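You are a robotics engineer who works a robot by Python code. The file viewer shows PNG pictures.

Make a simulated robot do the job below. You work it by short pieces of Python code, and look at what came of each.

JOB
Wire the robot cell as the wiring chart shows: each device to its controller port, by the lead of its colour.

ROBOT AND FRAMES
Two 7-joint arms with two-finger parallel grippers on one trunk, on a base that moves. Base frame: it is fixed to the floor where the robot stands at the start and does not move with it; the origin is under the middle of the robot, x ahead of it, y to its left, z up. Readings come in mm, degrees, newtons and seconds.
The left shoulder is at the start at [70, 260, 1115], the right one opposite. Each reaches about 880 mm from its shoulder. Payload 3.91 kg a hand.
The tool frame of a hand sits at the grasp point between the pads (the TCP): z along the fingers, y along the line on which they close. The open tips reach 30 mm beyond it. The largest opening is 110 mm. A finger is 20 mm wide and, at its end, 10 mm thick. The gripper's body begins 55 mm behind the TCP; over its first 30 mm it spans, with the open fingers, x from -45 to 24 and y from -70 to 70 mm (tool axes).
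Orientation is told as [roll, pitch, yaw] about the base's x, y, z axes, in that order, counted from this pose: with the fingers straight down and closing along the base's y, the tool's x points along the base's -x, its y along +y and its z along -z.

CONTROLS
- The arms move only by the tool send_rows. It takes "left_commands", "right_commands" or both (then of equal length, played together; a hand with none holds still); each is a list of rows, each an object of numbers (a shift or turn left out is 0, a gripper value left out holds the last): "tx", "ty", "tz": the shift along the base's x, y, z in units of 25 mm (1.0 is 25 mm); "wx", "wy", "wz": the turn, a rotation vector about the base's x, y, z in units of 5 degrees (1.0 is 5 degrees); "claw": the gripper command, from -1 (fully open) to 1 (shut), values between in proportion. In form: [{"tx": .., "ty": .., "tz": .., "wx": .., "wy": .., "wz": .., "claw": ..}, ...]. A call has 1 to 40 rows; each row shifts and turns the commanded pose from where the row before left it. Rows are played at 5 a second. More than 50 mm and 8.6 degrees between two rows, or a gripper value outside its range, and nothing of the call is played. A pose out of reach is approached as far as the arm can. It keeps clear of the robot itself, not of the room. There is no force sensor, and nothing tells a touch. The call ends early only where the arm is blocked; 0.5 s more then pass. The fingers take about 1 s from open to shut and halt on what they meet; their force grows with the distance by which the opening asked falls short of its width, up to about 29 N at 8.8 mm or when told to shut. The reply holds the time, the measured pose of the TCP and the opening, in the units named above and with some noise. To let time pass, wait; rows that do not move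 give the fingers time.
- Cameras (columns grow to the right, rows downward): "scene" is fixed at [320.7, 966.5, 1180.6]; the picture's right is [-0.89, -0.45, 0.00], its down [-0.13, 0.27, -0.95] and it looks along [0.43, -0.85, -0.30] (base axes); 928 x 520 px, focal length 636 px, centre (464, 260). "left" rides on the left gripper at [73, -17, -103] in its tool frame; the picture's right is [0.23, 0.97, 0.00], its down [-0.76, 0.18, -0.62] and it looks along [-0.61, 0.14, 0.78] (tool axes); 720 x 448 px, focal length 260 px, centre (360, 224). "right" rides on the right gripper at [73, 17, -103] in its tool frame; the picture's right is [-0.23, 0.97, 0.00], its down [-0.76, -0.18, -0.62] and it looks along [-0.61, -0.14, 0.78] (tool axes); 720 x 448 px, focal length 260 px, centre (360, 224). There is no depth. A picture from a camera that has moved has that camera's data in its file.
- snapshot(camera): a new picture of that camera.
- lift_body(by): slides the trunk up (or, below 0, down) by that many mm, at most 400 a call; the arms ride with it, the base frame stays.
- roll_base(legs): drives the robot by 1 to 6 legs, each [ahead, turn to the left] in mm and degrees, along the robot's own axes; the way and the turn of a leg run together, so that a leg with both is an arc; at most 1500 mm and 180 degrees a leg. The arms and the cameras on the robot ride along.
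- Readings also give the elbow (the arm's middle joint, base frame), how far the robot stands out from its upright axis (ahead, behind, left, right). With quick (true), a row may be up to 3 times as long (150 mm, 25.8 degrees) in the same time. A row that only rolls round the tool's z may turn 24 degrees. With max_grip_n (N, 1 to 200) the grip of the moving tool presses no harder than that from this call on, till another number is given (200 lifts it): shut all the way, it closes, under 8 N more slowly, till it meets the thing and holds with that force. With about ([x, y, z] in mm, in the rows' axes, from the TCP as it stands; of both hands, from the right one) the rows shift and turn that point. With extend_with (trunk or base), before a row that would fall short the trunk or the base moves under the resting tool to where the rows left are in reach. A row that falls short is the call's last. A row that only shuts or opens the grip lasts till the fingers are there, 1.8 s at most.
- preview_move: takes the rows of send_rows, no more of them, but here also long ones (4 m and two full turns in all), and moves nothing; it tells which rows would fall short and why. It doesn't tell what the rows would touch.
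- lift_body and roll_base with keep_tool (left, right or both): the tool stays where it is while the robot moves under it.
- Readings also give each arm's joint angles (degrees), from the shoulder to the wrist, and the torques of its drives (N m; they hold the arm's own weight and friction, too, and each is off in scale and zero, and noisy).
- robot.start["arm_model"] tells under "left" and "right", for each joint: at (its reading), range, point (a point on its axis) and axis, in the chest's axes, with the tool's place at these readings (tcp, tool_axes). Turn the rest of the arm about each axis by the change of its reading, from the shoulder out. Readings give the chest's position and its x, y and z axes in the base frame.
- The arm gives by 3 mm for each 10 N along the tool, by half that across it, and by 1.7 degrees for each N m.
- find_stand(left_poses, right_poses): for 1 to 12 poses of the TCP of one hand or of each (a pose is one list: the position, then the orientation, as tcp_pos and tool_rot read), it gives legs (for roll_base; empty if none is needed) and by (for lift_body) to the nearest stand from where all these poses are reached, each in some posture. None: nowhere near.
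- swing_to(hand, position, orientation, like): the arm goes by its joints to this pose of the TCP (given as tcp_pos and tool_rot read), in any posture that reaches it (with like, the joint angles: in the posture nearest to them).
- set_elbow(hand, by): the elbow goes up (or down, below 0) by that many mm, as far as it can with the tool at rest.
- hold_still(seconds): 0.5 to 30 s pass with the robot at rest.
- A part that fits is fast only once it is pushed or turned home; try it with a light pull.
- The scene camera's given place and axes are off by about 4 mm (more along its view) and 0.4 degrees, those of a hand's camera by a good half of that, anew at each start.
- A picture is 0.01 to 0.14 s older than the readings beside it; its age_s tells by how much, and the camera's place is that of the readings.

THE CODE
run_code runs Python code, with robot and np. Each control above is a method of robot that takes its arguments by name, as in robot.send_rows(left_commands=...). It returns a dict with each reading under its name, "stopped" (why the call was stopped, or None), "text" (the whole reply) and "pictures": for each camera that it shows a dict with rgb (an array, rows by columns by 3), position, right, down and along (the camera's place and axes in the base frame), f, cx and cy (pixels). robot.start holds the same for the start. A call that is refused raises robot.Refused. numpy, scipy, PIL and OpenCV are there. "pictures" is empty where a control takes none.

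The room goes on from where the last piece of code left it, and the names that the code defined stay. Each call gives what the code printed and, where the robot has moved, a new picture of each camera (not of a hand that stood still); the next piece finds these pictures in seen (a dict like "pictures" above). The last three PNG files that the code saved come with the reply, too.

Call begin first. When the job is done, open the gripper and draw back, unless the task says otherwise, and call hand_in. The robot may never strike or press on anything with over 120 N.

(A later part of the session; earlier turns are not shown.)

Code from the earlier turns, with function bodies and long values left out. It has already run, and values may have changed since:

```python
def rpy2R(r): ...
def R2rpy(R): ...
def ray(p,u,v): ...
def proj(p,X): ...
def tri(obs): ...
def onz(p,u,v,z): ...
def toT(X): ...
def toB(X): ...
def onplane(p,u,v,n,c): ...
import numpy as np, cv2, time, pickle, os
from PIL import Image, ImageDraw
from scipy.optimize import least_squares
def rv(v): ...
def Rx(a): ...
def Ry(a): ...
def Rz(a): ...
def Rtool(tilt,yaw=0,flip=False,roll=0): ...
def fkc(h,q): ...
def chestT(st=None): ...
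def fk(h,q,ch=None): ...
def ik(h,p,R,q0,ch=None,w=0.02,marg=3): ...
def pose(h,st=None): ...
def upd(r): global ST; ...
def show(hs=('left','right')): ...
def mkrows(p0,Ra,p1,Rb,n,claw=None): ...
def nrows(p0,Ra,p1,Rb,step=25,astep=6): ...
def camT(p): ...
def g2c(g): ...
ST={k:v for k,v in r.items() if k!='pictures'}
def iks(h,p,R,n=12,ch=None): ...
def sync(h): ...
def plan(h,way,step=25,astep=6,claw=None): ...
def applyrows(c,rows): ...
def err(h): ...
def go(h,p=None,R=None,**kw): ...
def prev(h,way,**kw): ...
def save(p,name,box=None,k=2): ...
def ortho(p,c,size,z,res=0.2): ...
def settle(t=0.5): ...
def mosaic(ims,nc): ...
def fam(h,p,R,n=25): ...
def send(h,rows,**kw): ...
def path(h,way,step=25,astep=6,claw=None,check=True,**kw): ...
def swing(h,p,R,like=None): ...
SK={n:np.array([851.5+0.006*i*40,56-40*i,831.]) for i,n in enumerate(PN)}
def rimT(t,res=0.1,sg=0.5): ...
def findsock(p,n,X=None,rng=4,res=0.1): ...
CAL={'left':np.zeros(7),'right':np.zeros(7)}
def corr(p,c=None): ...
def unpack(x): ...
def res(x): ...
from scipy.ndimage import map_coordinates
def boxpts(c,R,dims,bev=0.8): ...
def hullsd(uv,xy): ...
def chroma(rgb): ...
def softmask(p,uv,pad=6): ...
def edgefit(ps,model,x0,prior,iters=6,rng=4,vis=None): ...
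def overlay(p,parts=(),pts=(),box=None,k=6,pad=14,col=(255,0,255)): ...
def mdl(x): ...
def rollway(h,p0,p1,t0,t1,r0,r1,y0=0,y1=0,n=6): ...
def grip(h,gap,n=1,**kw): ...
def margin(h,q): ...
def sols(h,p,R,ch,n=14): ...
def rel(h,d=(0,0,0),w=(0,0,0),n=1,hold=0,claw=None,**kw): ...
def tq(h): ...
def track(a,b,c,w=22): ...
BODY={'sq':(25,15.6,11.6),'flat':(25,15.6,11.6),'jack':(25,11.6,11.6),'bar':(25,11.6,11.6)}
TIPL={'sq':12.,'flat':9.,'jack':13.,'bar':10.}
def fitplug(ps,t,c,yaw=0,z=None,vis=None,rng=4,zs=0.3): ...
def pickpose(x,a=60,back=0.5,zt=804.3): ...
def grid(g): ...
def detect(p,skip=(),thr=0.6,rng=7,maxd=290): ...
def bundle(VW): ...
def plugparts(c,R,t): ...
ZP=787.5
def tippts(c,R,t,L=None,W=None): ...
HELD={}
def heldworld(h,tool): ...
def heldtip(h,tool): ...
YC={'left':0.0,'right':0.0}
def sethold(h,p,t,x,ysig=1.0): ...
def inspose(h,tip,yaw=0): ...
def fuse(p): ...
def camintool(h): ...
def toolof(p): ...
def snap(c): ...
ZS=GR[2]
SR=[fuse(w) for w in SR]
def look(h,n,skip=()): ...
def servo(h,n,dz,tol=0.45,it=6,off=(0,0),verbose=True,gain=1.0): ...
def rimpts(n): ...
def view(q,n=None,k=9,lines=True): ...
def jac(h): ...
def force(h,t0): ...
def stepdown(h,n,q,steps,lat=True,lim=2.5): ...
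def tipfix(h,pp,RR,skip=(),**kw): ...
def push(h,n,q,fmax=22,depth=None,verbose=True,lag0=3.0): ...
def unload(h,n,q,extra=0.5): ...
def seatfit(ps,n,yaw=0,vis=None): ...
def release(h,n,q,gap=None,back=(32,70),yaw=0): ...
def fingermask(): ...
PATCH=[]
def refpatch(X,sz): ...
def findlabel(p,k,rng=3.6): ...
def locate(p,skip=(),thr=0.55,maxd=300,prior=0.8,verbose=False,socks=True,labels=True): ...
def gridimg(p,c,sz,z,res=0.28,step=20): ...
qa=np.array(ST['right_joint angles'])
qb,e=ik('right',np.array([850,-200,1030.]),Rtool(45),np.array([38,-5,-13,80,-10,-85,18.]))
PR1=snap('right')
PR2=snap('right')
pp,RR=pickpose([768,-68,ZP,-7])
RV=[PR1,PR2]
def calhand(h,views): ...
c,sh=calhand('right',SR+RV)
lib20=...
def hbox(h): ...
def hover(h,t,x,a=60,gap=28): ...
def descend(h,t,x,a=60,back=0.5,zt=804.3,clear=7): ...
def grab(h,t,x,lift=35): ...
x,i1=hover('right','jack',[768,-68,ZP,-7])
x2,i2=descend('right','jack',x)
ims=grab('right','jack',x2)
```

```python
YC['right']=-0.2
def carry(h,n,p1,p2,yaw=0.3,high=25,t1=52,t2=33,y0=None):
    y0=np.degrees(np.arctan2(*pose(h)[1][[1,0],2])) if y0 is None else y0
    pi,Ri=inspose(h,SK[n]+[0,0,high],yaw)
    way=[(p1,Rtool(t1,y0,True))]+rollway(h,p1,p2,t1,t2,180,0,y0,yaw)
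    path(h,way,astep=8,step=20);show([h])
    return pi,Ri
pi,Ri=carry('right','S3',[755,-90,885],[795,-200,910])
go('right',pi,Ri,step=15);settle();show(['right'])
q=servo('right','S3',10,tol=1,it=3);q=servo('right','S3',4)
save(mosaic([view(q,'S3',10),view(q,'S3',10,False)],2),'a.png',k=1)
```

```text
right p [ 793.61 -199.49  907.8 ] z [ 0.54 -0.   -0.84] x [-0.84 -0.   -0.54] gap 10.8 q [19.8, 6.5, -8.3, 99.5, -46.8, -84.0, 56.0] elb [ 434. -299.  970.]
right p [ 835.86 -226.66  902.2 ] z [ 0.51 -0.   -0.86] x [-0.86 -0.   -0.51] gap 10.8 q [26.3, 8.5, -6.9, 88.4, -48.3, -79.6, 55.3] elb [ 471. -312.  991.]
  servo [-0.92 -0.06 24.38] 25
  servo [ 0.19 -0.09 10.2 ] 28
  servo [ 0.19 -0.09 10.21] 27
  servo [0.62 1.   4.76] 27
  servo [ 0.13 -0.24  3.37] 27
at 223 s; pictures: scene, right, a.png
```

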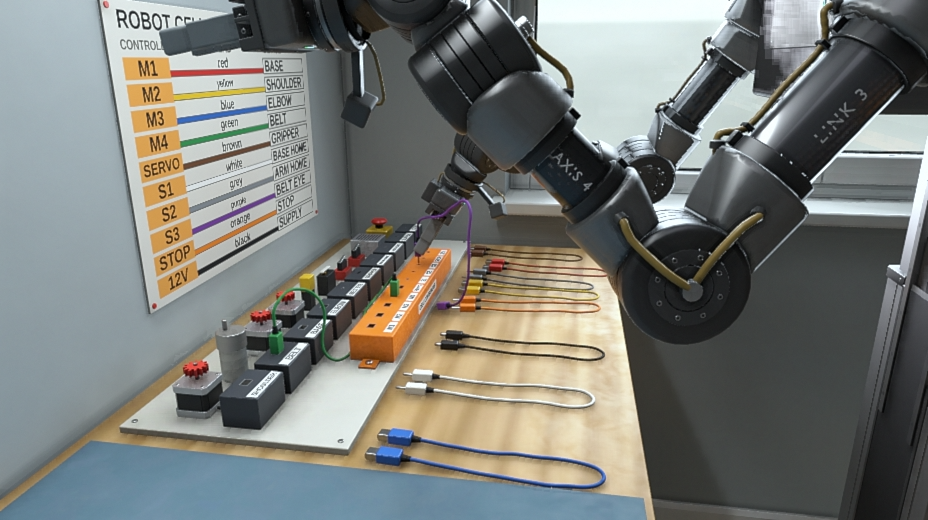

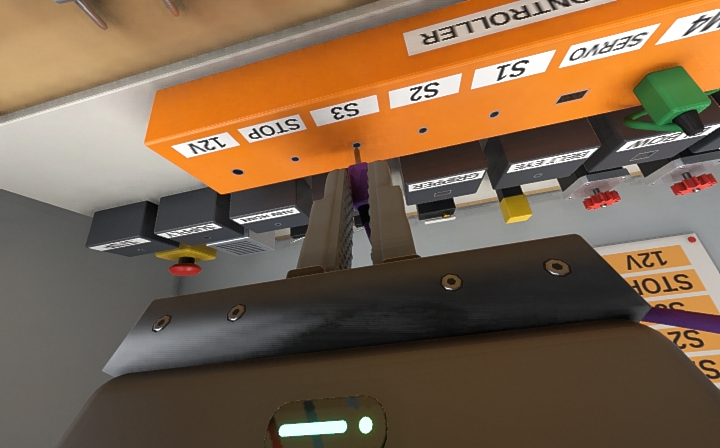

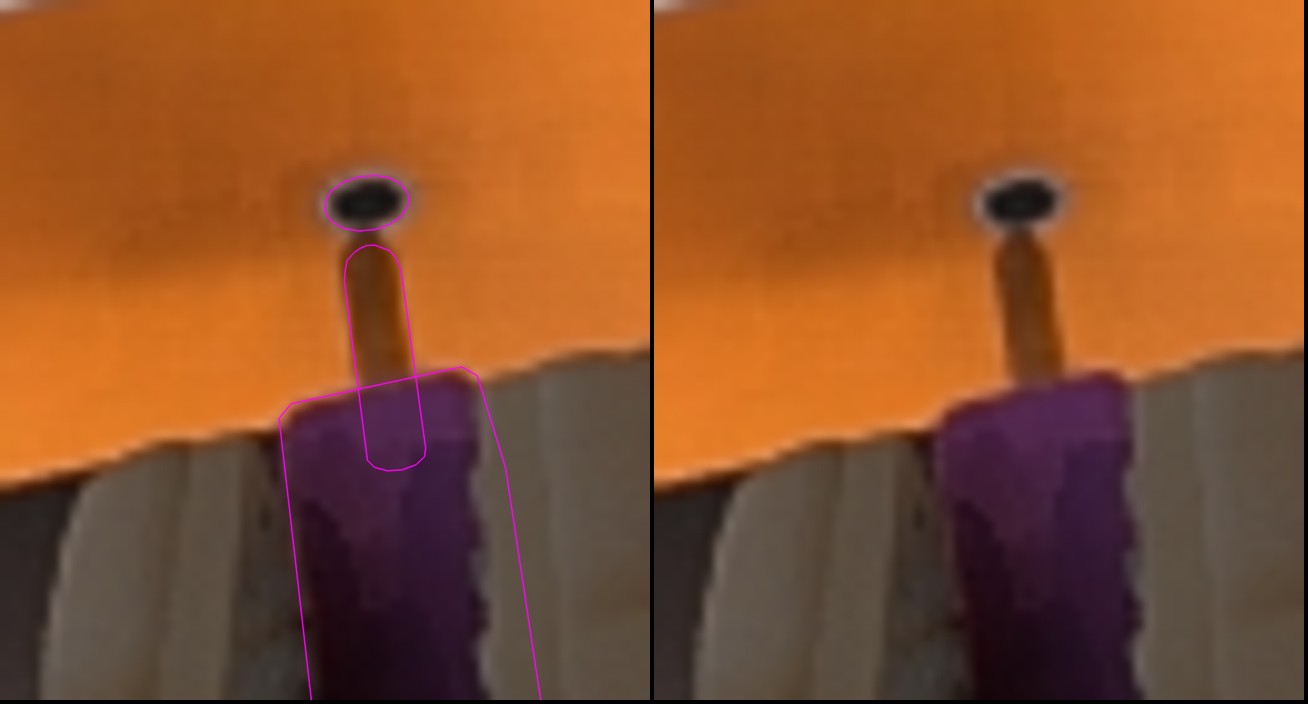

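```python
TIPL['jack']=14.0
q=look('right','S3',skip=['S3'])
q,state=push('right','S3',q)
save(mosaic([view(q,'S3',8),view(q,'S3',8,False)],2),'a.png',k=1)
```

```text
tip [ 1.  -1.2  1.4] cmd [ 0.  -0.1  0.9] F [ 1.  1. -1.] 17
  tip [ 0.2  0.4 -0.7] cmd [-0.6  0.8 -0.6] F [ 2. -0. -1.] 27
  tip [-0.1  0.2 -2. ] cmd [-0.6  0.8 -2.1] F [-1. -1.  1.] 27
  tip [-0.1  0.2 -2.5] cmd [-0.6  0.8 -3.6] F [ 1. -0. -2.] 28
  tip [-0.1  0.1 -3. ] cmd [-0.6  0.8 -5.1] F [-0. -1. -2.] 27
  tip [-0.1  0.1 -3.9] cmd [-0.6  0.8 -6.6] F [-3. -3. -1.] 27
  tip [-0.1  0.1 -6.3] cmd [-0.6  0.8 -8.6] F [-2. -3. -2.] 27
  tip [-0.1  0.1 -7.8] cmd [ -0.6   0.8 -10.6] F [ 2. -3. -7.] 28
  tip [-0.1  0.1 -8.6] cmd [ -0.6   0.8 -12.6] F [-1. -5. -7.] 28
  tip [-0.1  0.  -9.1] cmd [ -0.6   0.8 -14.6] F [-2. -4. -7.] 28
  tip [-0.   0.  -9.5] cmd [ -0.6   0.8 -16.6] F [-1. -3. -9.] 28
  tip [  1.8   1.1 -14.2] cmd [ -0.6   0.8 -18.6] F [ 1. -3. -7.] 1
  tip [ -0.    0.  -13.9] cmd [ -0.6   0.8 -20.6] F [-0. -2. -8.] 28
  tip [ -0.    0.  -13.9] cmd [ -0.6   0.8 -22.6] F [ -2.  -3. -10.] 28
home [ -0.01   0.01 -13.9 ]
at 232 s; pictures: scene, right, a.png
```

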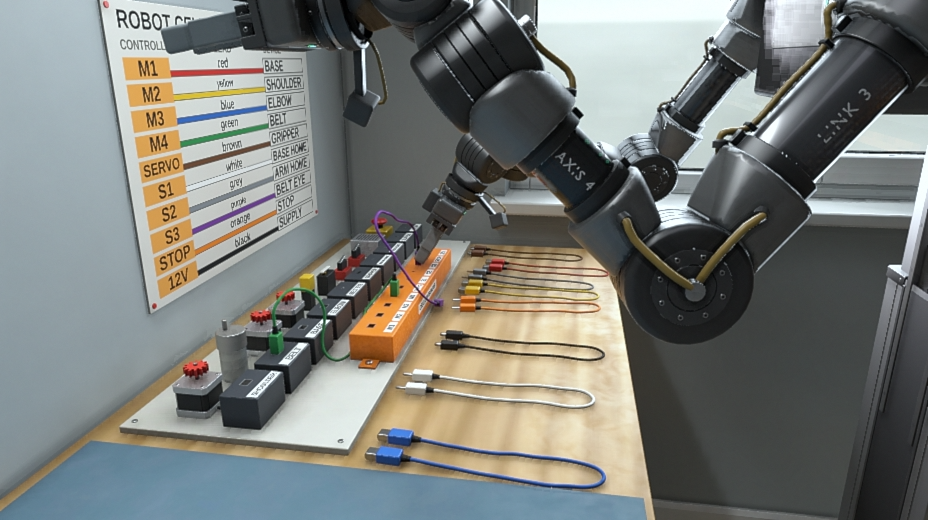

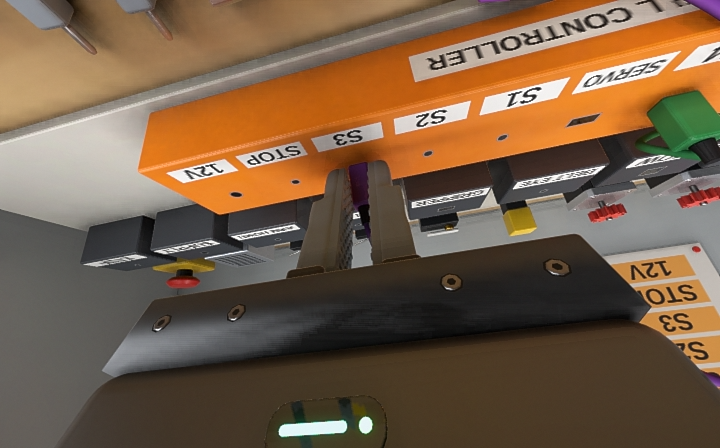

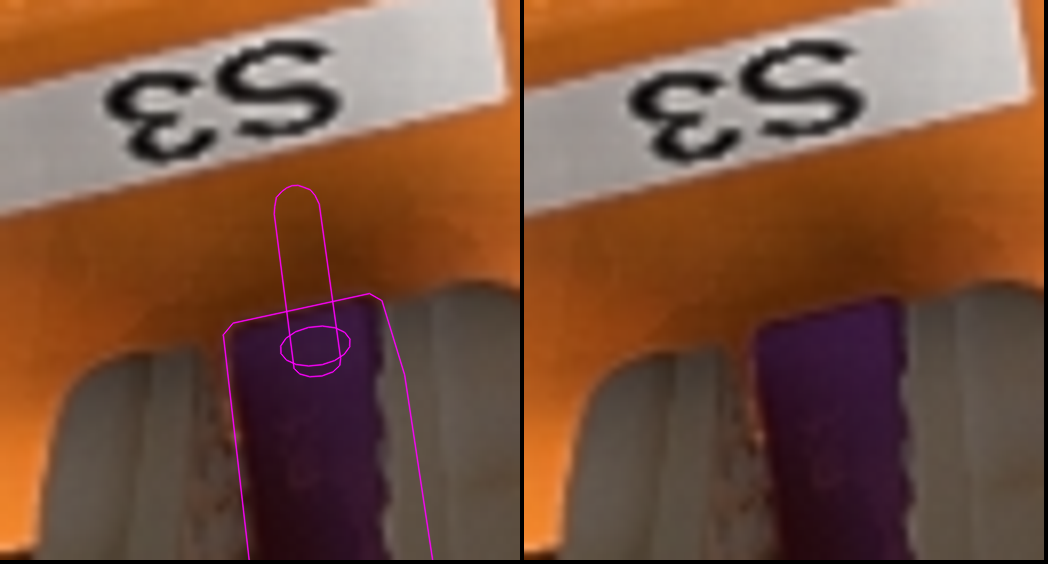

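```python
lib21='''
_loc1=locate
def locate(p,skip=(),thr=0.55,maxd=300,prior=0.8,verbose=False,socks=True,labels=True):
    ob=[]
    for k,(n,X,sz) in enumerate(PATCH):
        if np.linalg.norm(X-p['position'])>maxd-60: continue
        o=findlabel(p,k,rng=7)
        if o and o[1]>0.86: ob.append((X,o[0]))
    q0=p
    if len(ob)>=2:
        XX=np.array([o[0] for o in ob]);UV=np.array([o[1] for o in ob])
        f=lambda x:np.r_[((proj({**p,'position':p['position']+x},XX)-UV)/0.3).ravel(),x/1.0]
        d=least_squares(f,np.zeros(3),loss='soft_l1').x
        if np.linalg.norm(d)>1.2:
            q=_loc1({**p,'position':p['position']+d},skip,thr,maxd,prior,verbose,socks,labels);q['shift'][:3]+=d;return q
    return _loc1(p,skip,thr,maxd,prior,verbose,socks,labels)
'''
open('lib21.py','w').write(lib21);exec(lib21)
im=release('right','S3',q);show(['right'])
go('right',[800,-140,985],Rtool(22,8),claw=g2c(60));settle();show(['right'])
p=locate(snap('right'),verbose=True)
save(mosaic([im,gridimg(p,(830,-140),(200,300),ZP+5,0.3)],2),'a.png',k=1)
```

```text
unloaded [ -0.06   0.   -13.9 ] [ 1.  -3.3  0.5]
gap under body [ 0.28  0.82 -0.02] 0.23039551760351054 23
right p [ 785.06 -226.79  955.2 ] z [ 0.51  0.01 -0.86] x [-0.86 -0.01 -0.51] gap 20.9 q [23.0, -11.3, 20.2, 104.7, -63.4, -98.5, 41.1] elb [ 450. -194.  983.]
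right p [ 800.69 -140.42  984.2 ] z [ 0.38  0.04 -0.93] x [-0.92 -0.13 -0.38] gap 59.7 q [27.1, -9.5, -3.5, 100.1, -23.3, -106.7, 19.3] elb [ 473. -195.  993.]
9 marks [-0.19 -0.12  0.16 -0.01  0.01  0.  ] res 0.038279781398642854
at 239 s; pictures: scene, right
```

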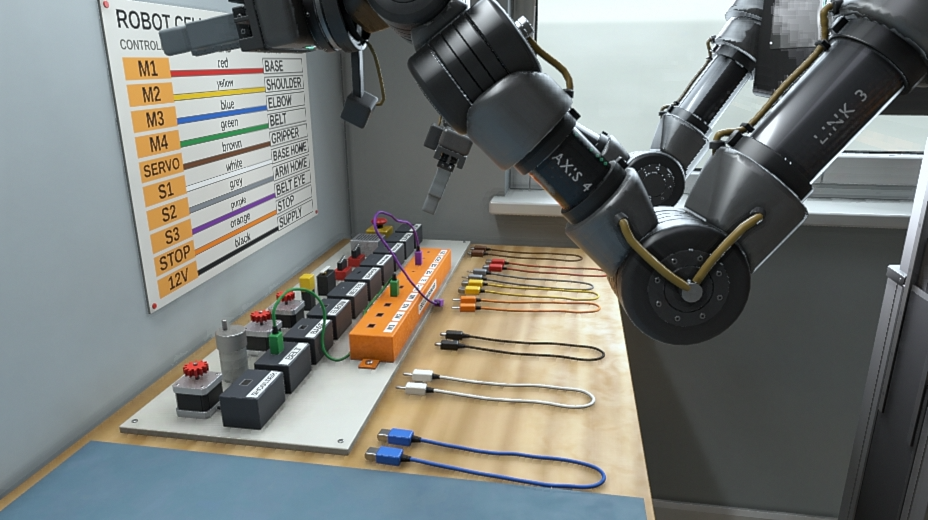

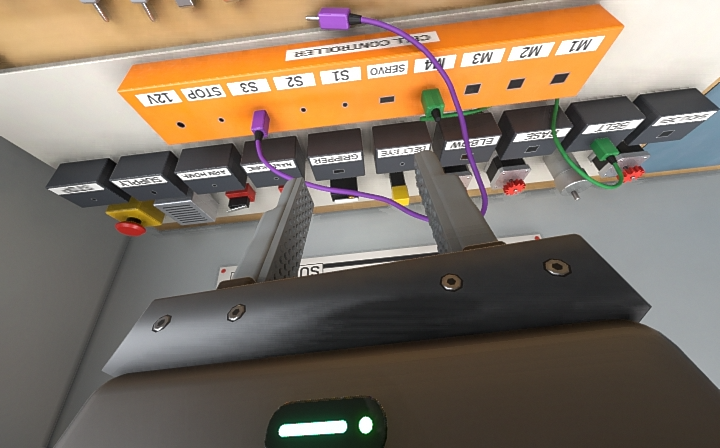

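```python
Sc=snap('scene')
a=np.array(Image.fromarray(Sc['rgb']).crop((360,195,490,325)).resize((910,910),Image.LANCZOS))
b=np.array(Image.fromarray(p['rgb']).crop((230,0,510,240)).resize((1062,910),Image.LANCZOS))
save(mosaic([a,b],2),'c.png',k=0.85)
```

```text
at 239 s; pictures: c.png
```

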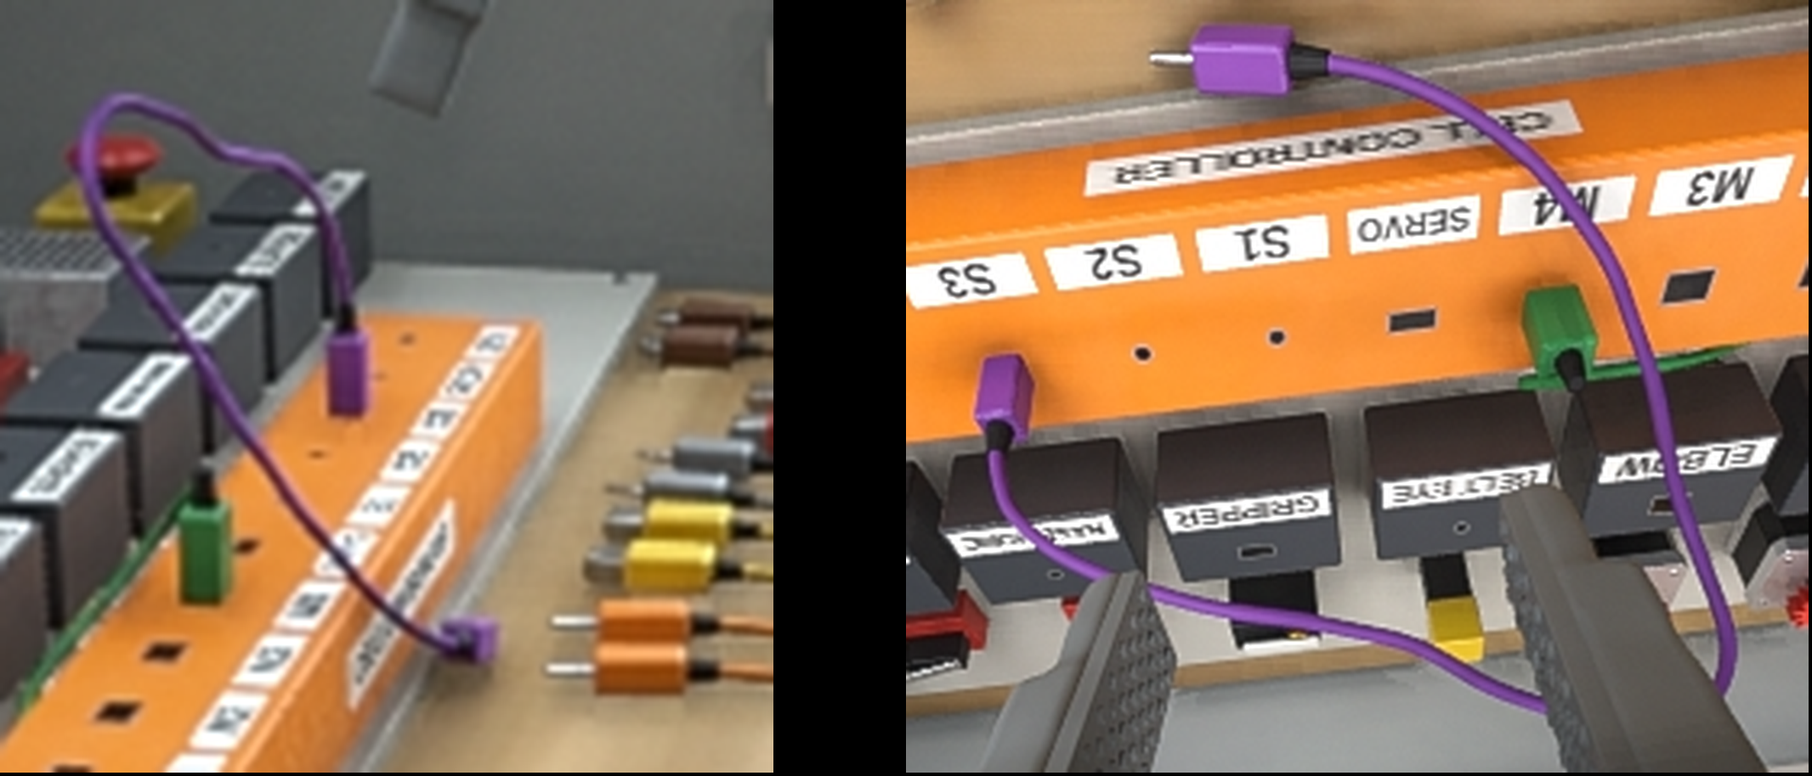

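```python
c0=onz(p,333,18,ZP);t0_=onz(p,306,18,ZP);print(c0,t0_,np.degrees(np.arctan2(*(t0_-c0)[[1,0]])))
x,e,n,m=fitplug([p],'jack',c0[:2],np.degrees(np.arctan2(*(t0_-c0)[[1,0]])),zs=0.5);print(x,e,n)
Rv=Rtool(0,x[3],True)
path('right',[([790,-160,975],Rtool(12,40)),([x[0]-10,x[1]+5,900],Rv)],claw=g2c(30),step=18);settle();show(['right'])
p2=locate(snap('right'),verbose=True)
x,e,n,m=fitplug([p,p2],'jack',x[:2],x[3],zs=2);print(x,e,n)
save(mosaic([overlay(w,m,k=6,pad=25) for w in (p,p2)],2),'a.png',k=1)
```

```text
[ 801.44 -148.23  787.5 ] [ 799.   -170.89  787.5 ] -96.13748961353171
[ 802.04 -147.69  787.47  -96.86] 0.15667465746277337 42
right hand would fall short: row 1, 2, 3, 4, 5, 6, 7, 8, 9, 10, 11, 12, 13, 14 (row 1: the arm would meet the robot's body; short by 4.0 mm and 6.0 degrees; another posture of the arm reaches the last pose; with extend_with the robot looks for a place from which the rows are in reach)
Traceback (most recent call last):
  File "code69", line 5, in <module>
    path('right',[([790,-160,975],Rtool(12,40)),([x[0]-10,x[1]+5,900],Rv)],claw=g2c(30),step=18);settle();show(['right'])
    ~~~~^^^^^^^^^^^^^^^^^^^^^^^^^^^^^^^^^^^^^^^^^^^^^^^^^^^^^^^^^^^^^^^^^^^^^^^^^^^^^^^^^^^^^^^^
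RuntimeError: preview
at 239 s; pictures: scene
```

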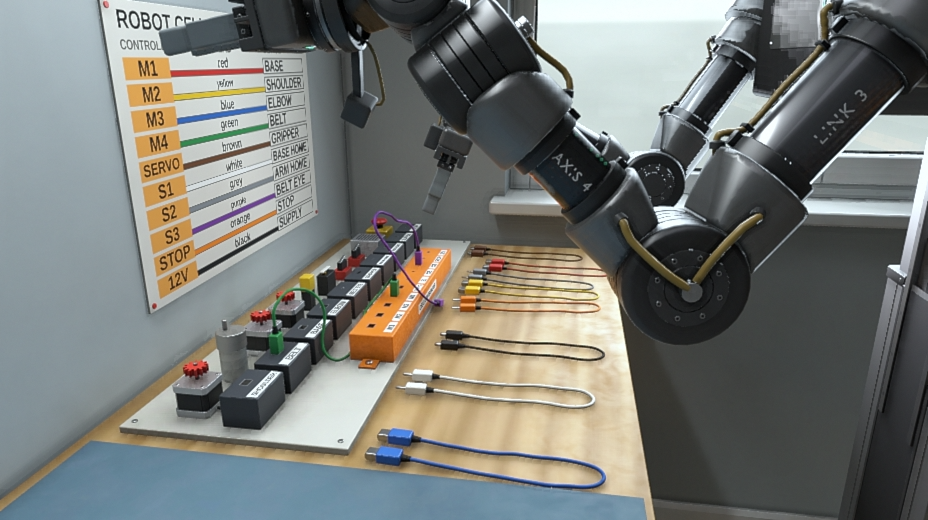

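```python
for way in ([([790,-150,960],Ry(-28)@Rtool(0,45)),([780,-145,930],Ry(-22)@Rtool(0,83)),([775,-140,880],Ry(-6)@Rv)],):
    sync('right');print(prev('right',way,step=18))
path('right',way,claw=g2c(70),step=18);settle();show(['right'])
p2=locate(snap('right'),verbose=True)
x,e,n,m=fitplug([p,p2],'jack',x[:2],x[3],zs=3);print(x,e,n)
save(mosaic([overlay(w,m,k=5,pad=35) for w in (p,p2)],2),'a.png',k=1)
```

```text
right hand would fall short: row 1, 2, 3, 4, 5, 6, 7, 8, 9, 10, 11, 12, 13, 14, 15, 16, 17 (row 1: the arm would meet the robot's body; short by 3.0 mm and 5.0 degrees; another posture of the arm reaches the last pose; with extend_with the robot looks for a place from which the rows are in reach)
right hand would fall short: row 1, 2, 3, 4, 5, 6, 7, 8, 9, 10, 11, 12, 13, 14, 15, 16, 17 (row 1: the arm would meet the robot's body; short by 3.0 mm and 5.0 degrees; another posture of the arm reaches the last pose; with extend_with the robot looks for a place from which the rows are in reach)
Traceback (most recent call last):
  File "code70", line 4, in <module>
    path('right',way,claw=g2c(70),step=18);settle();show(['right'])
    ~~~~^^^^^^^^^^^^^^^^^^^^^^^^^^^^^^^^^^
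RuntimeError: preview
at 239 s; pictures: scene
```

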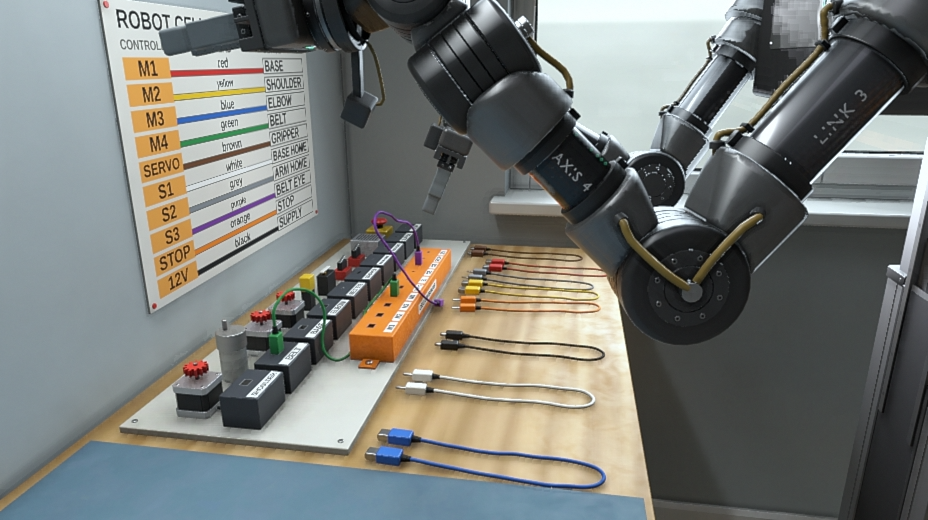

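```python
way=[([790,-150,950],Rtool(42,0)),([780,-145,925],Ry(-35)@Rtool(0,83)),([775,-140,880],Ry(-6)@Rv)]
path('right',way,claw=g2c(70),step=18);settle();show(['right'])
p2=locate(snap('right'),verbose=True)
x,e,n,m=fitplug([p,p2],'jack',x[:2],x[3],zs=3);print(x,e,n)
save(mosaic([overlay(w,m,k=5,pad=35) for w in (p,p2)],2),'a.png',k=1)
```

```text
right p [ 775.   -140.39  879.2 ] z [ 0.1  -0.   -0.99] x [-0.12 -0.99 -0.01] gap 69.7 q [29.3, -13.4, 10.8, 78.3, -60.4, -109.0, -29.0] elb [ 486. -177. 1004.]
17 marks [-0.59  0.36 -0.68 -0.01  0.02  0.02] res 0.04741171057443694
[ 800.16 -147.18  792.46  -95.72] 0.2197641083402337 92
at 244 s; pictures: scene, right, a.png
```

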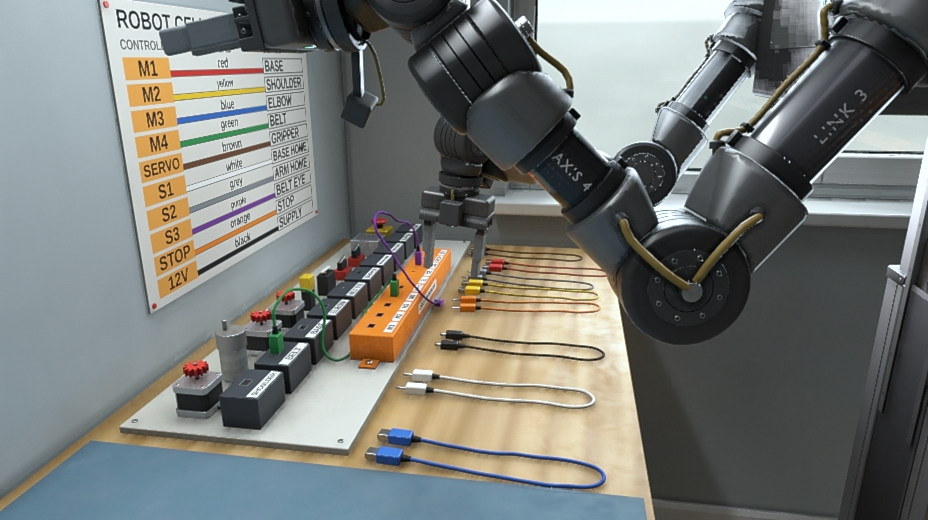

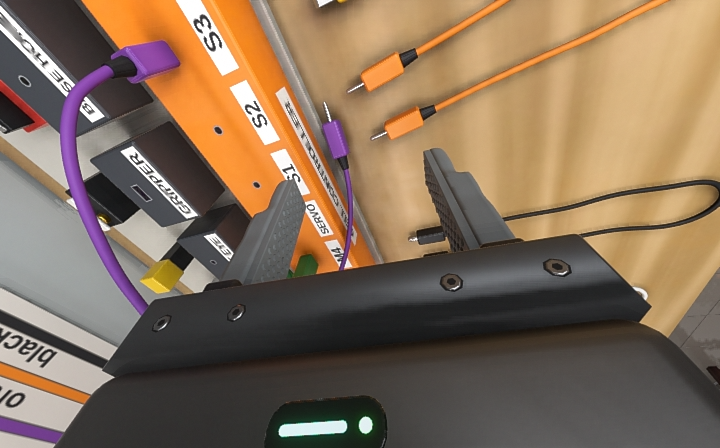

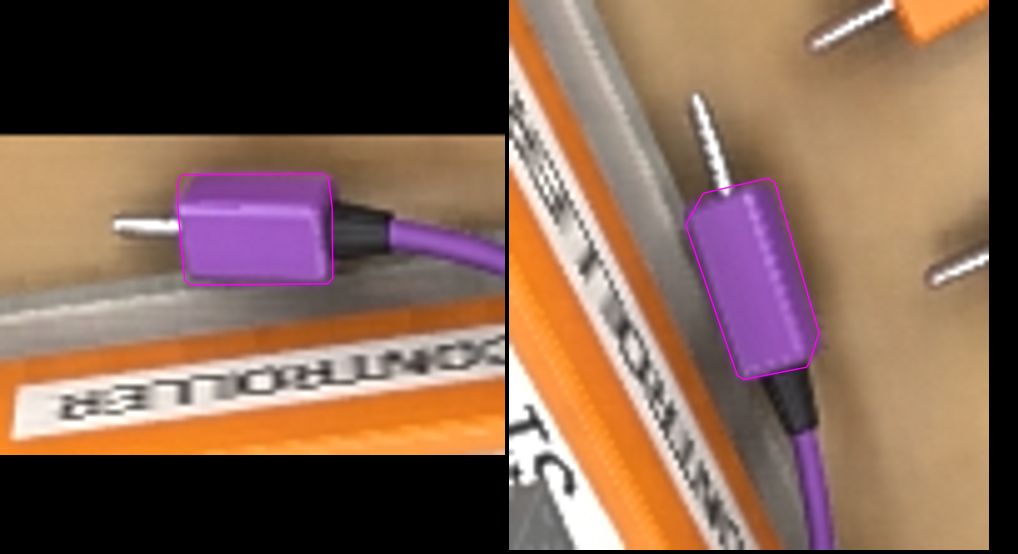

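```python
def Rplug(y,pt,rl): return Rz(y)@Ry(pt)@Rx(rl)
def fit6(ps,t,x0,prior=(5,5,5,10,15,25),rng=3,tip=False):
    m=lambda x:plugparts(x[:3],Rplug(*x[3:]),t)[0 if tip else 1:]
    x,e,n=edgefit(ps,m,x0,prior,rng=rng,iters=7);return x,e,plugparts(x[:3],Rplug(*x[3:]),t)
print('tip',tri([(p,305.2,18.2),(p2,324,101)]))
for rl in(-20,0,20):
    x6,e,m=fit6([p,p2],'jack',[*x[:4],8,rl]);print(x6,e)
x6,e,m=fit6([p,p2],'jack',[*x[:4],8,0])
edge=np.array([[uu,vv,ZS] for uu in(813,816,819) for vv in(-120,-150,-180)])
save(mosaic([overlay(w,m,[edge],k=5,pad=15) for w in (p,p2)],2),'a.png',k=1)
```

```text
tip (array([ 800.96, -172.31,  782.19]), [[-0.1, -0.3], [-0.2, 0.2]])
[ 800.5  -146.79  791.41  -92.63    9.92    2.77] 0.11287309826461266
[ 800.51 -146.78  791.4   -92.58   10.02    2.83] 0.10907249451291434
[ 800.81 -146.73  790.98  -93.      8.81   38.28] 0.26893358213041985
at 244 s; pictures: a.png
```

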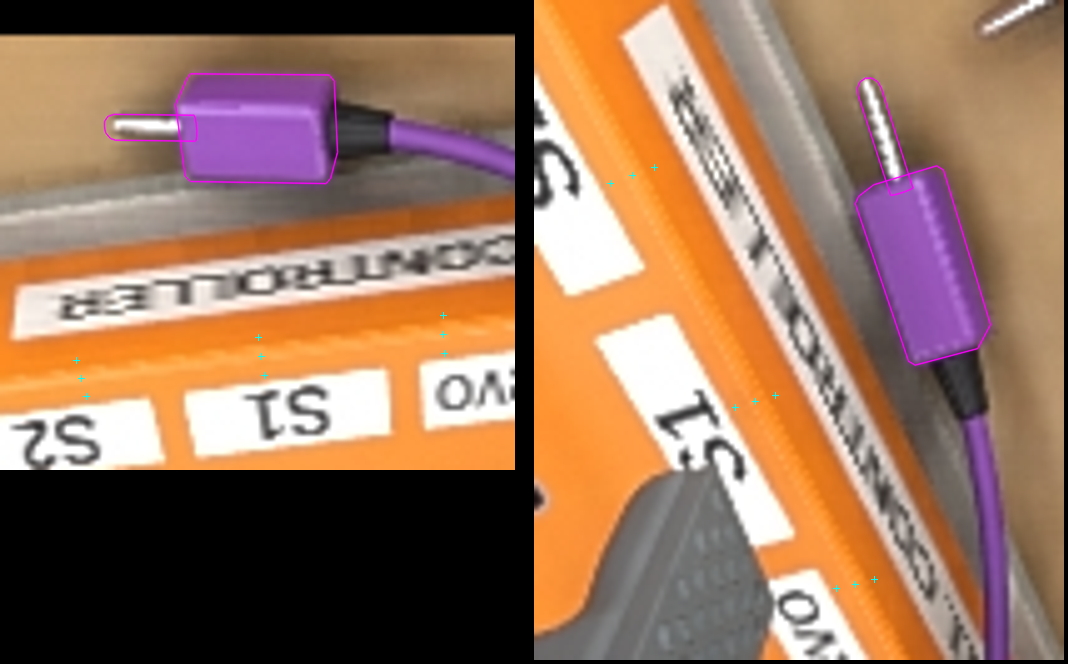

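```python
lib22='''
from scipy.ndimage import distance_transform_edt
def cmask(p,col):
    hsv=cv2.cvtColor(p['rgb'],cv2.COLOR_RGB2HSV).astype(int);H,S_,V_=hsv[...,0],hsv[...,1],hsv[...,2]
    return {'purple':(H>128)&(H<152)&(S_>70),'green':(H>55)&(H<85)&(S_>80)&(V_>35),'blue':(H>102)&(H<120)&(S_>130)&(V_>50),
      'yellow':(H>21)&(H<32)&(S_>150),'red':((H>172)|(H<3))&(S_>140)}[col]
def trace(ps,col,X0,d0,n=40,ds=10):
    D=[]
    for p in ps:
        m=cmask(p,col);D.append(cv2.GaussianBlur((distance_transform_edt(~m)-distance_transform_edt(m)).astype(np.float32),(0,0),0.8))
    def cost(X):
        c=0
        for p,d in zip(ps,D):
            uv=proj(p,X)-0.5;v=map_coordinates(d,[uv[:,1],uv[:,0]],order=1,mode='constant',cval=3);c=c+np.clip(v,-3,3)
        return c
    P=[np.array(X0,float)];d=np.array(d0,float)/np.linalg.norm(d0)
    g=np.random.default_rng(0).normal(size=(1500,3))*0.28
    for i in range(n):
        dd=d+g;dd/=np.linalg.norm(dd,axis=1,keepdims=True)
        c=cost(P[-1]+dd*ds)+cost(P[-1]+dd*ds*0.5)+0.5*cost(P[-1]+dd*ds*1.5)+8*(1-dd@d)
        d=dd[c.argmin()];P.append(P[-1]+d*ds)
    return np.array(P)
'''
open('lib22.py','w').write(lib22);exec(lib22)
Sc=snap('scene')
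ax=Rplug(*x6[3:])[:,0]
C=trace([p,p2,Sc],'purple',x6[:3]-ax*24,-ax,n=18)
print(C.round(1))
save(mosaic([overlay(p,[],[C],box=(290,0,500,230),k=3),overlay(p2,[],[C],box=(280,80,440,310),k=3),overlay(Sc,[],[C],box=(360,200,460,315),k=6)],3),'b.png',k=1)
```

```text
[[ 801.6 -123.2  795.6]
 [ 801.4 -116.4  803. ]
 [ 802.1 -108.   808.4]
 [ 804.2  -99.3  812.8]
 [ 807.1  -91.4  818.1]
 [ 809.5  -84.4  824.9]
 [ 813.1  -77.7  831.4]
 [ 817.   -71.9  838.5]
 [ 820.4  -66.9  846.5]
 [ 823.6  -63.4  855.3]
 [ 827.2  -60.9  864.3]
 [ 829.9  -59.4  873.8]
 [ 837.1  -56.2  879.9]
 [ 843.1  -53.5  887.5]
 [ 848.   -52.8  896.2]
 [ 852.5  -51.9  905. ]
 [ 857.6  -49.6  913.3]
 [ 861.9  -47.6  922.2]
 [ 866.7  -44.9  930.5]]
at 244 s; pictures: b.png
```

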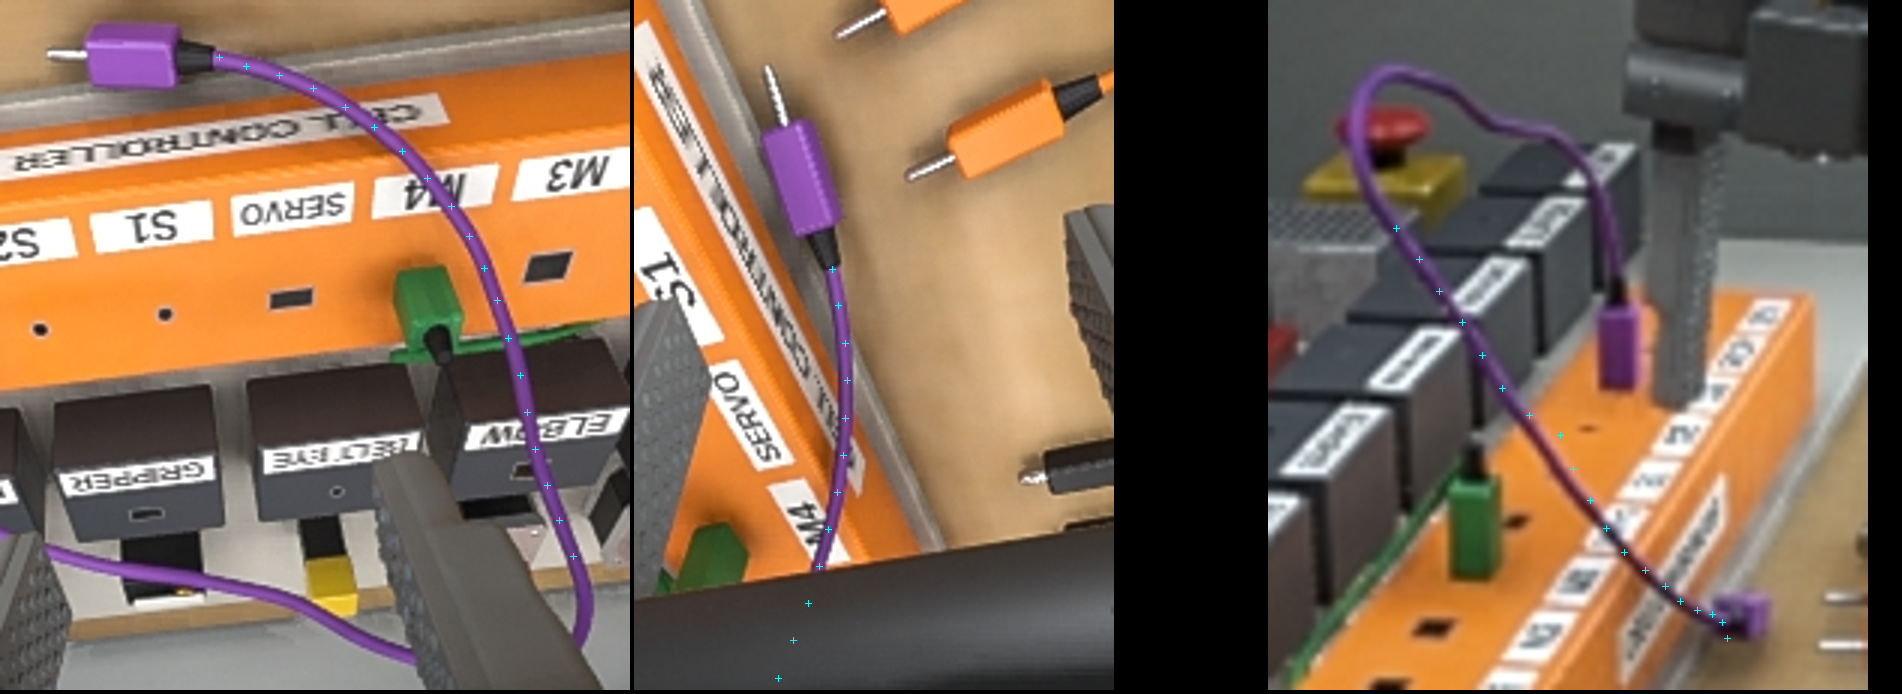

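```python
Rd=Ry(-6)@Rtool(0,-90,True)
def tipto(h,tip,R,**kw): return tipfix(h,np.array(tip,float)-30*R[:,2],R,**kw)
go('right',np.array([797,-145,835])-30*Rd[:,2],Rd,claw=1.0,step=10);settle();show(['right'])
tipto('right',[798,-145,805],Rd);t0=tq('right')
for z in(798,795,793,792):
    tipto('right',[798,-145,z],Rd);F=force('right',t0);print(z,pose('right')[0],F.round(1))
    if F[2]<-4: break
pa=snap('right')
rel('right',(-32,40,0),n=6,hold=1);print(force('right',t0).round(1));pb=snap('right')
rel('right',(0,0,60),n=6,hold=2);send('right',[dict(claw=g2c(70))]);settle();pc=locate(snap('right'))
save(mosaic([w['rgb'][40:290,220:500] for w in(pa,pb,pc)],3),'a.png',k=2)
```

```text
right p [ 792.98 -145.19  865.3 ] z [ 0.1  -0.   -0.99] x [-0. -1.  0.] gap 0.1 q [32.3, -9.3, 6.8, 70.7, -61.5, -103.1, -30.9] elb [ 505. -203. 1015.]
798 [ 797.16 -146.56  829.9 ] [ 1.3 -1.2 -0.9]
795 [ 796.27 -145.35  825.3 ] [ 2.8 -1.2 -2.4]
793 [ 795.02 -146.75  822.1 ] [-0.3 -0.6 -0.6]
792 [ 795.54 -146.07  823.1 ] [ 0.7 -1.6  0.8]
[-3.8  0.4  2.9]
at 256 s; pictures: scene, right, a.png
```

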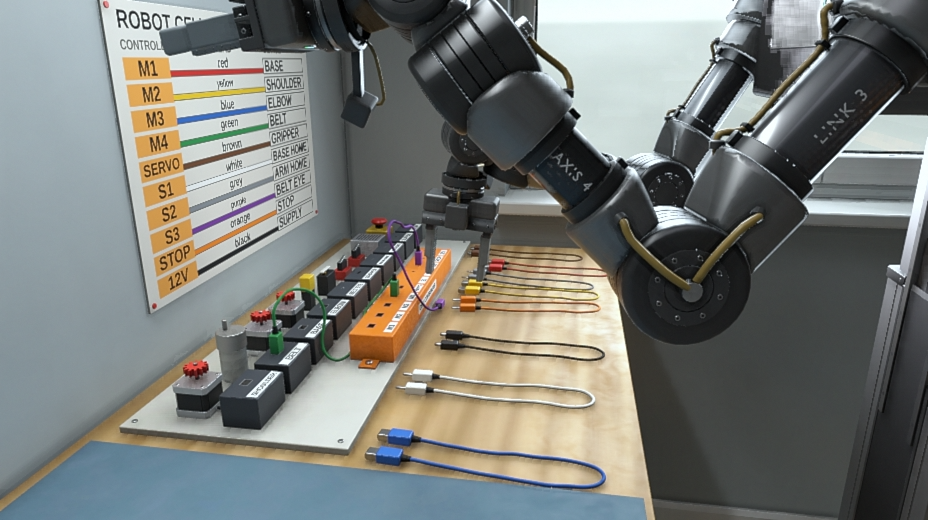

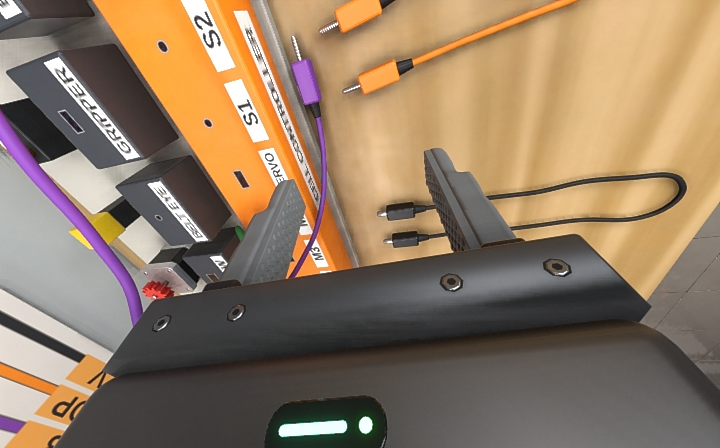

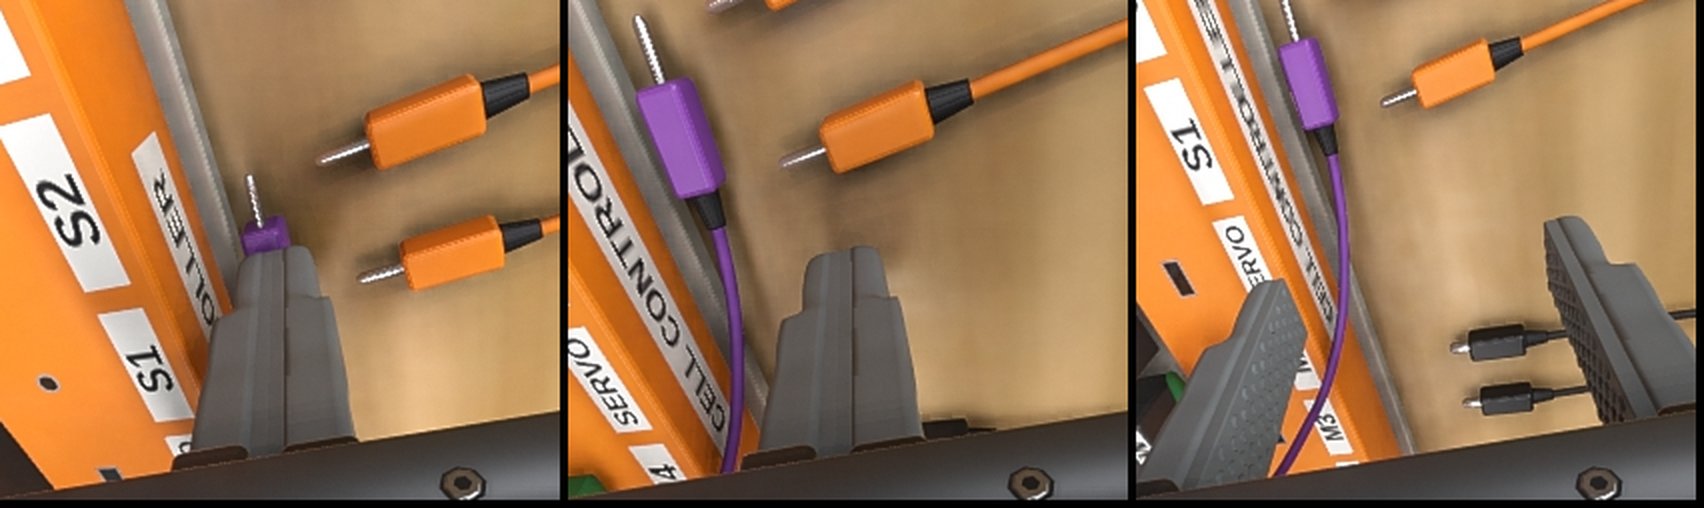

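```python
pb=locate(pb);c0=tri([(pc,306,82),(pb,220+(682-568)/2,40+137/2)]);print(c0)
x6,e,m=fit6([pb,pc],'jack',[*c0[0],-95,3,0]);print(x6,e)
save(mosaic([overlay(w,m,k=5,pad=15) for w in (pb,pc)],2),'b.png',k=1)
```

```text
(array([ 800.98, -148.87,  784.64]), [[0.0, 0.0], [-0.0, -0.0]])
[ 798.65 -149.02  788.95  -91.15    1.13    3.71] 0.1032437484054422
at 256 s; pictures: b.png
```

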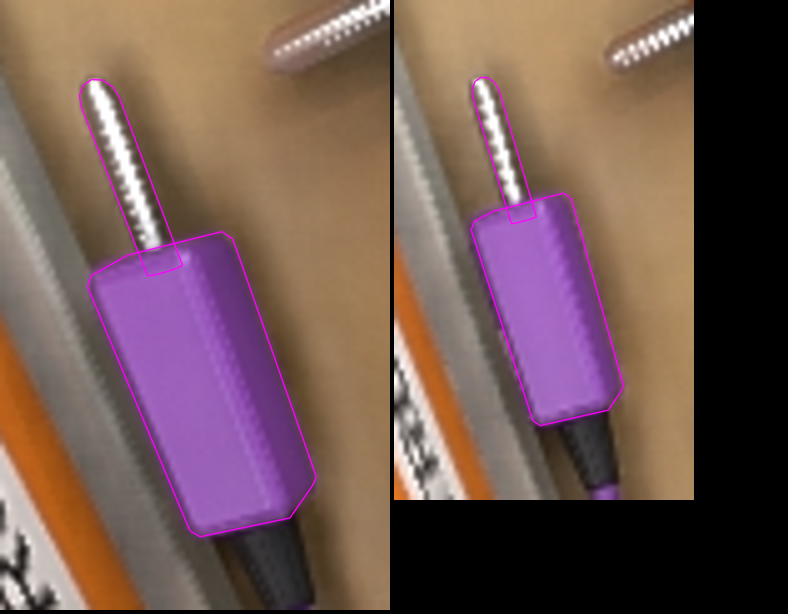

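```python
go('right',np.array([796,-147,835])-30*Rd[:,2],Rd,claw=1.0,step=12);settle()
tipto('right',[798,-147,803],Rd);tipto('right',[798,-147,796],Rd);t0=tq('right')
tipto('right',[798,-147,793],Rd)
for i in range(5):
    rel('right',(0,0,-1.2),hold=1);F=force('right',t0);t,R=toolof(locate(snap('right')));print(t+30*R[:,2],F.round(1))
    if F[2]<-4.5: break
pa=snap('right')
rel('right',(-12,10,0),n=3,hold=1);print(force('right',t0).round(1));pb=snap('right')
rel('right',(-22,30,0),n=5,hold=1);print(force('right',t0).round(1));pb2=snap('right')
rel('right',(0,0,55),n=6,hold=1);send('right',[dict(claw=g2c(70))]);settle();pc=locate(snap('right'))
save(mosaic([w['rgb'][60:290,240:480] for w in(pa,pb,pb2,pc)],4),'a.png',k=1.8)
```

```text
[ 798.26 -146.7   792.71] [ 1.7  0.1 -1.4]
[ 798.38 -146.66  792.03] [ 0.1 -0.4 -0.1]
[ 798.38 -146.65  791.98] [ 2.1 -0.4 -3.8]
[ 798.39 -146.66  791.92] [ 3.1  1.2 -7.5]
[-2.5  0.4 -5.8]
[-1.7  4.7 -8.7]
at 268 s; pictures: scene, right, a.png
```

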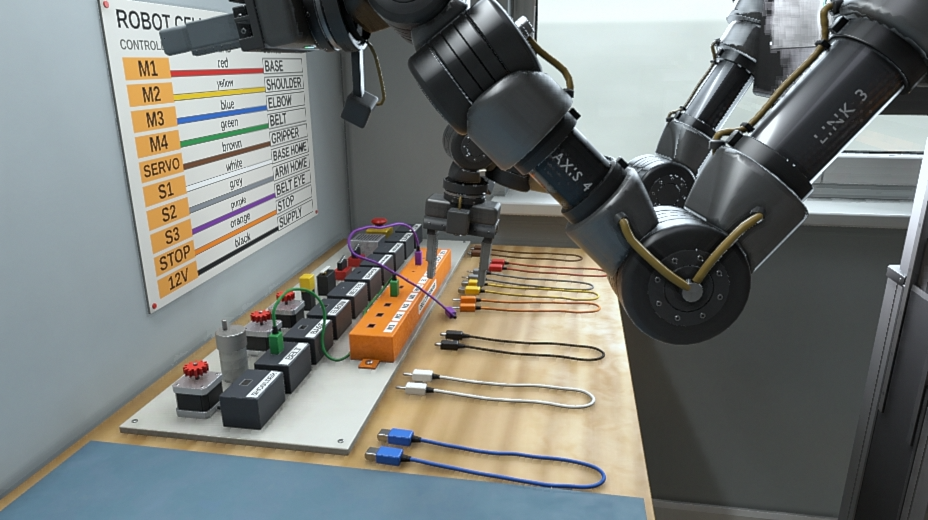

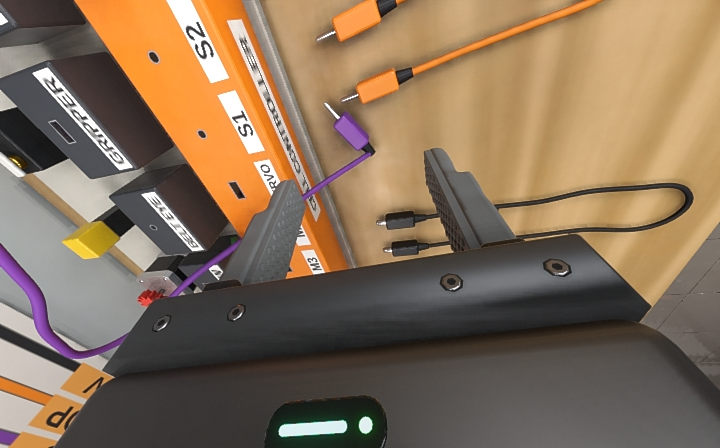

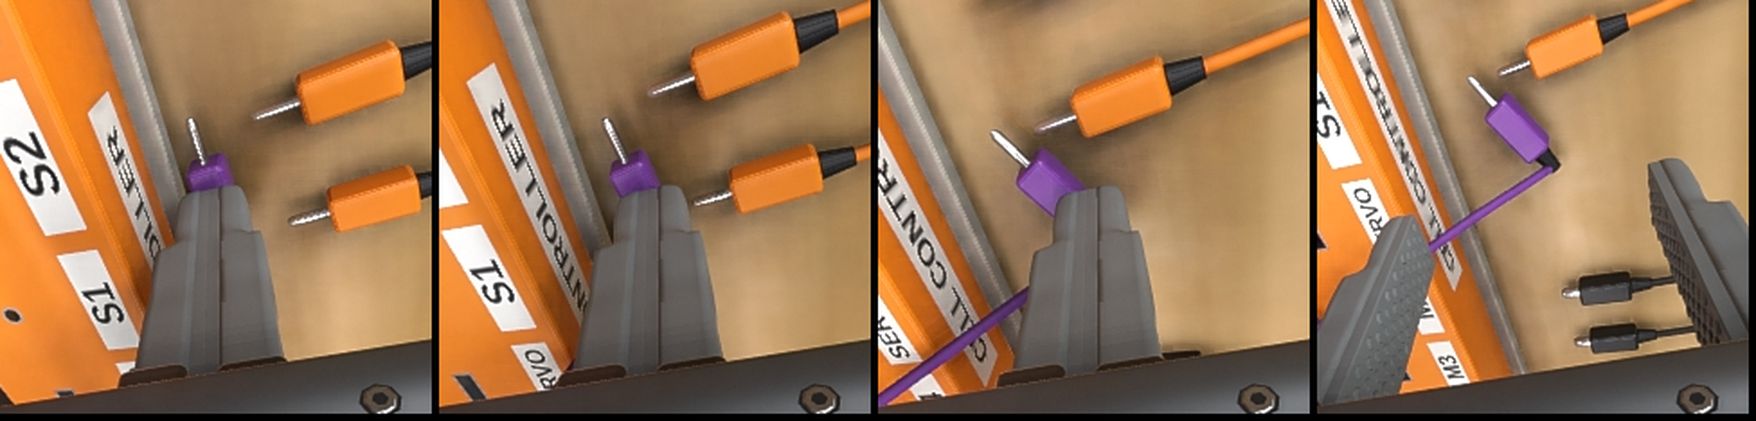

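```python
c0=onz(pc,351,131,ZP);t0_=onz(pc,324,103,ZP);yw=np.degrees(np.arctan2(*(t0_-c0)[[1,0]]))
x,e,n,m=fitplug([pc],'jack',c0[:2],yw);print(x,e)
pp,RR=pickpose(x,0,10,805.8)
go('right',pp+[0,0,25],RR,claw=g2c(21),step=12);settle();show(['right'])
p=locate(snap('right'));x,e,n,m=fitplug([p],'jack',x[:2],x[3],rng=2.5);print(x,e,len(p['ob']))
pp,RR=pickpose(x,0,9,805.8)
tipfix('right',pp+[0,0,14],RR);t0=tq('right');tipfix('right',pp+[0,0,4],RR);tipfix('right',pp,RR);print(force('right',t0))
pa=snap('right')
send('right',[dict(claw=1.0)]);print(ST['right_finger_gap']);pb=snap('right')
save(mosaic([overlay(p,m,box=(300,110,420,240),k=4)]+[overlay(w,[],box=(300,110,420,240),k=4) for w in(pa,pb)],3),'a.png',k=1)
```

```text
[ 774.56 -115.98  787.48  -59.17] 0.09815173194263507
right p [ 775.14 -118.81  837.3 ] z [ 0.  0. -1.] x [ 0.51 -0.86 -0.  ] gap 21.1 q [28.0, -8.7, -7.3, 71.9, -19.9, -101.6, -90.6] elb [ 477. -198.  996.]
[ 774.78 -116.19  787.51  -59.7 ] 0.1361568419004023 11
[  2.22   1.41 -26.19]
10.8
at 274 s; pictures: scene, right, left, a.png
```

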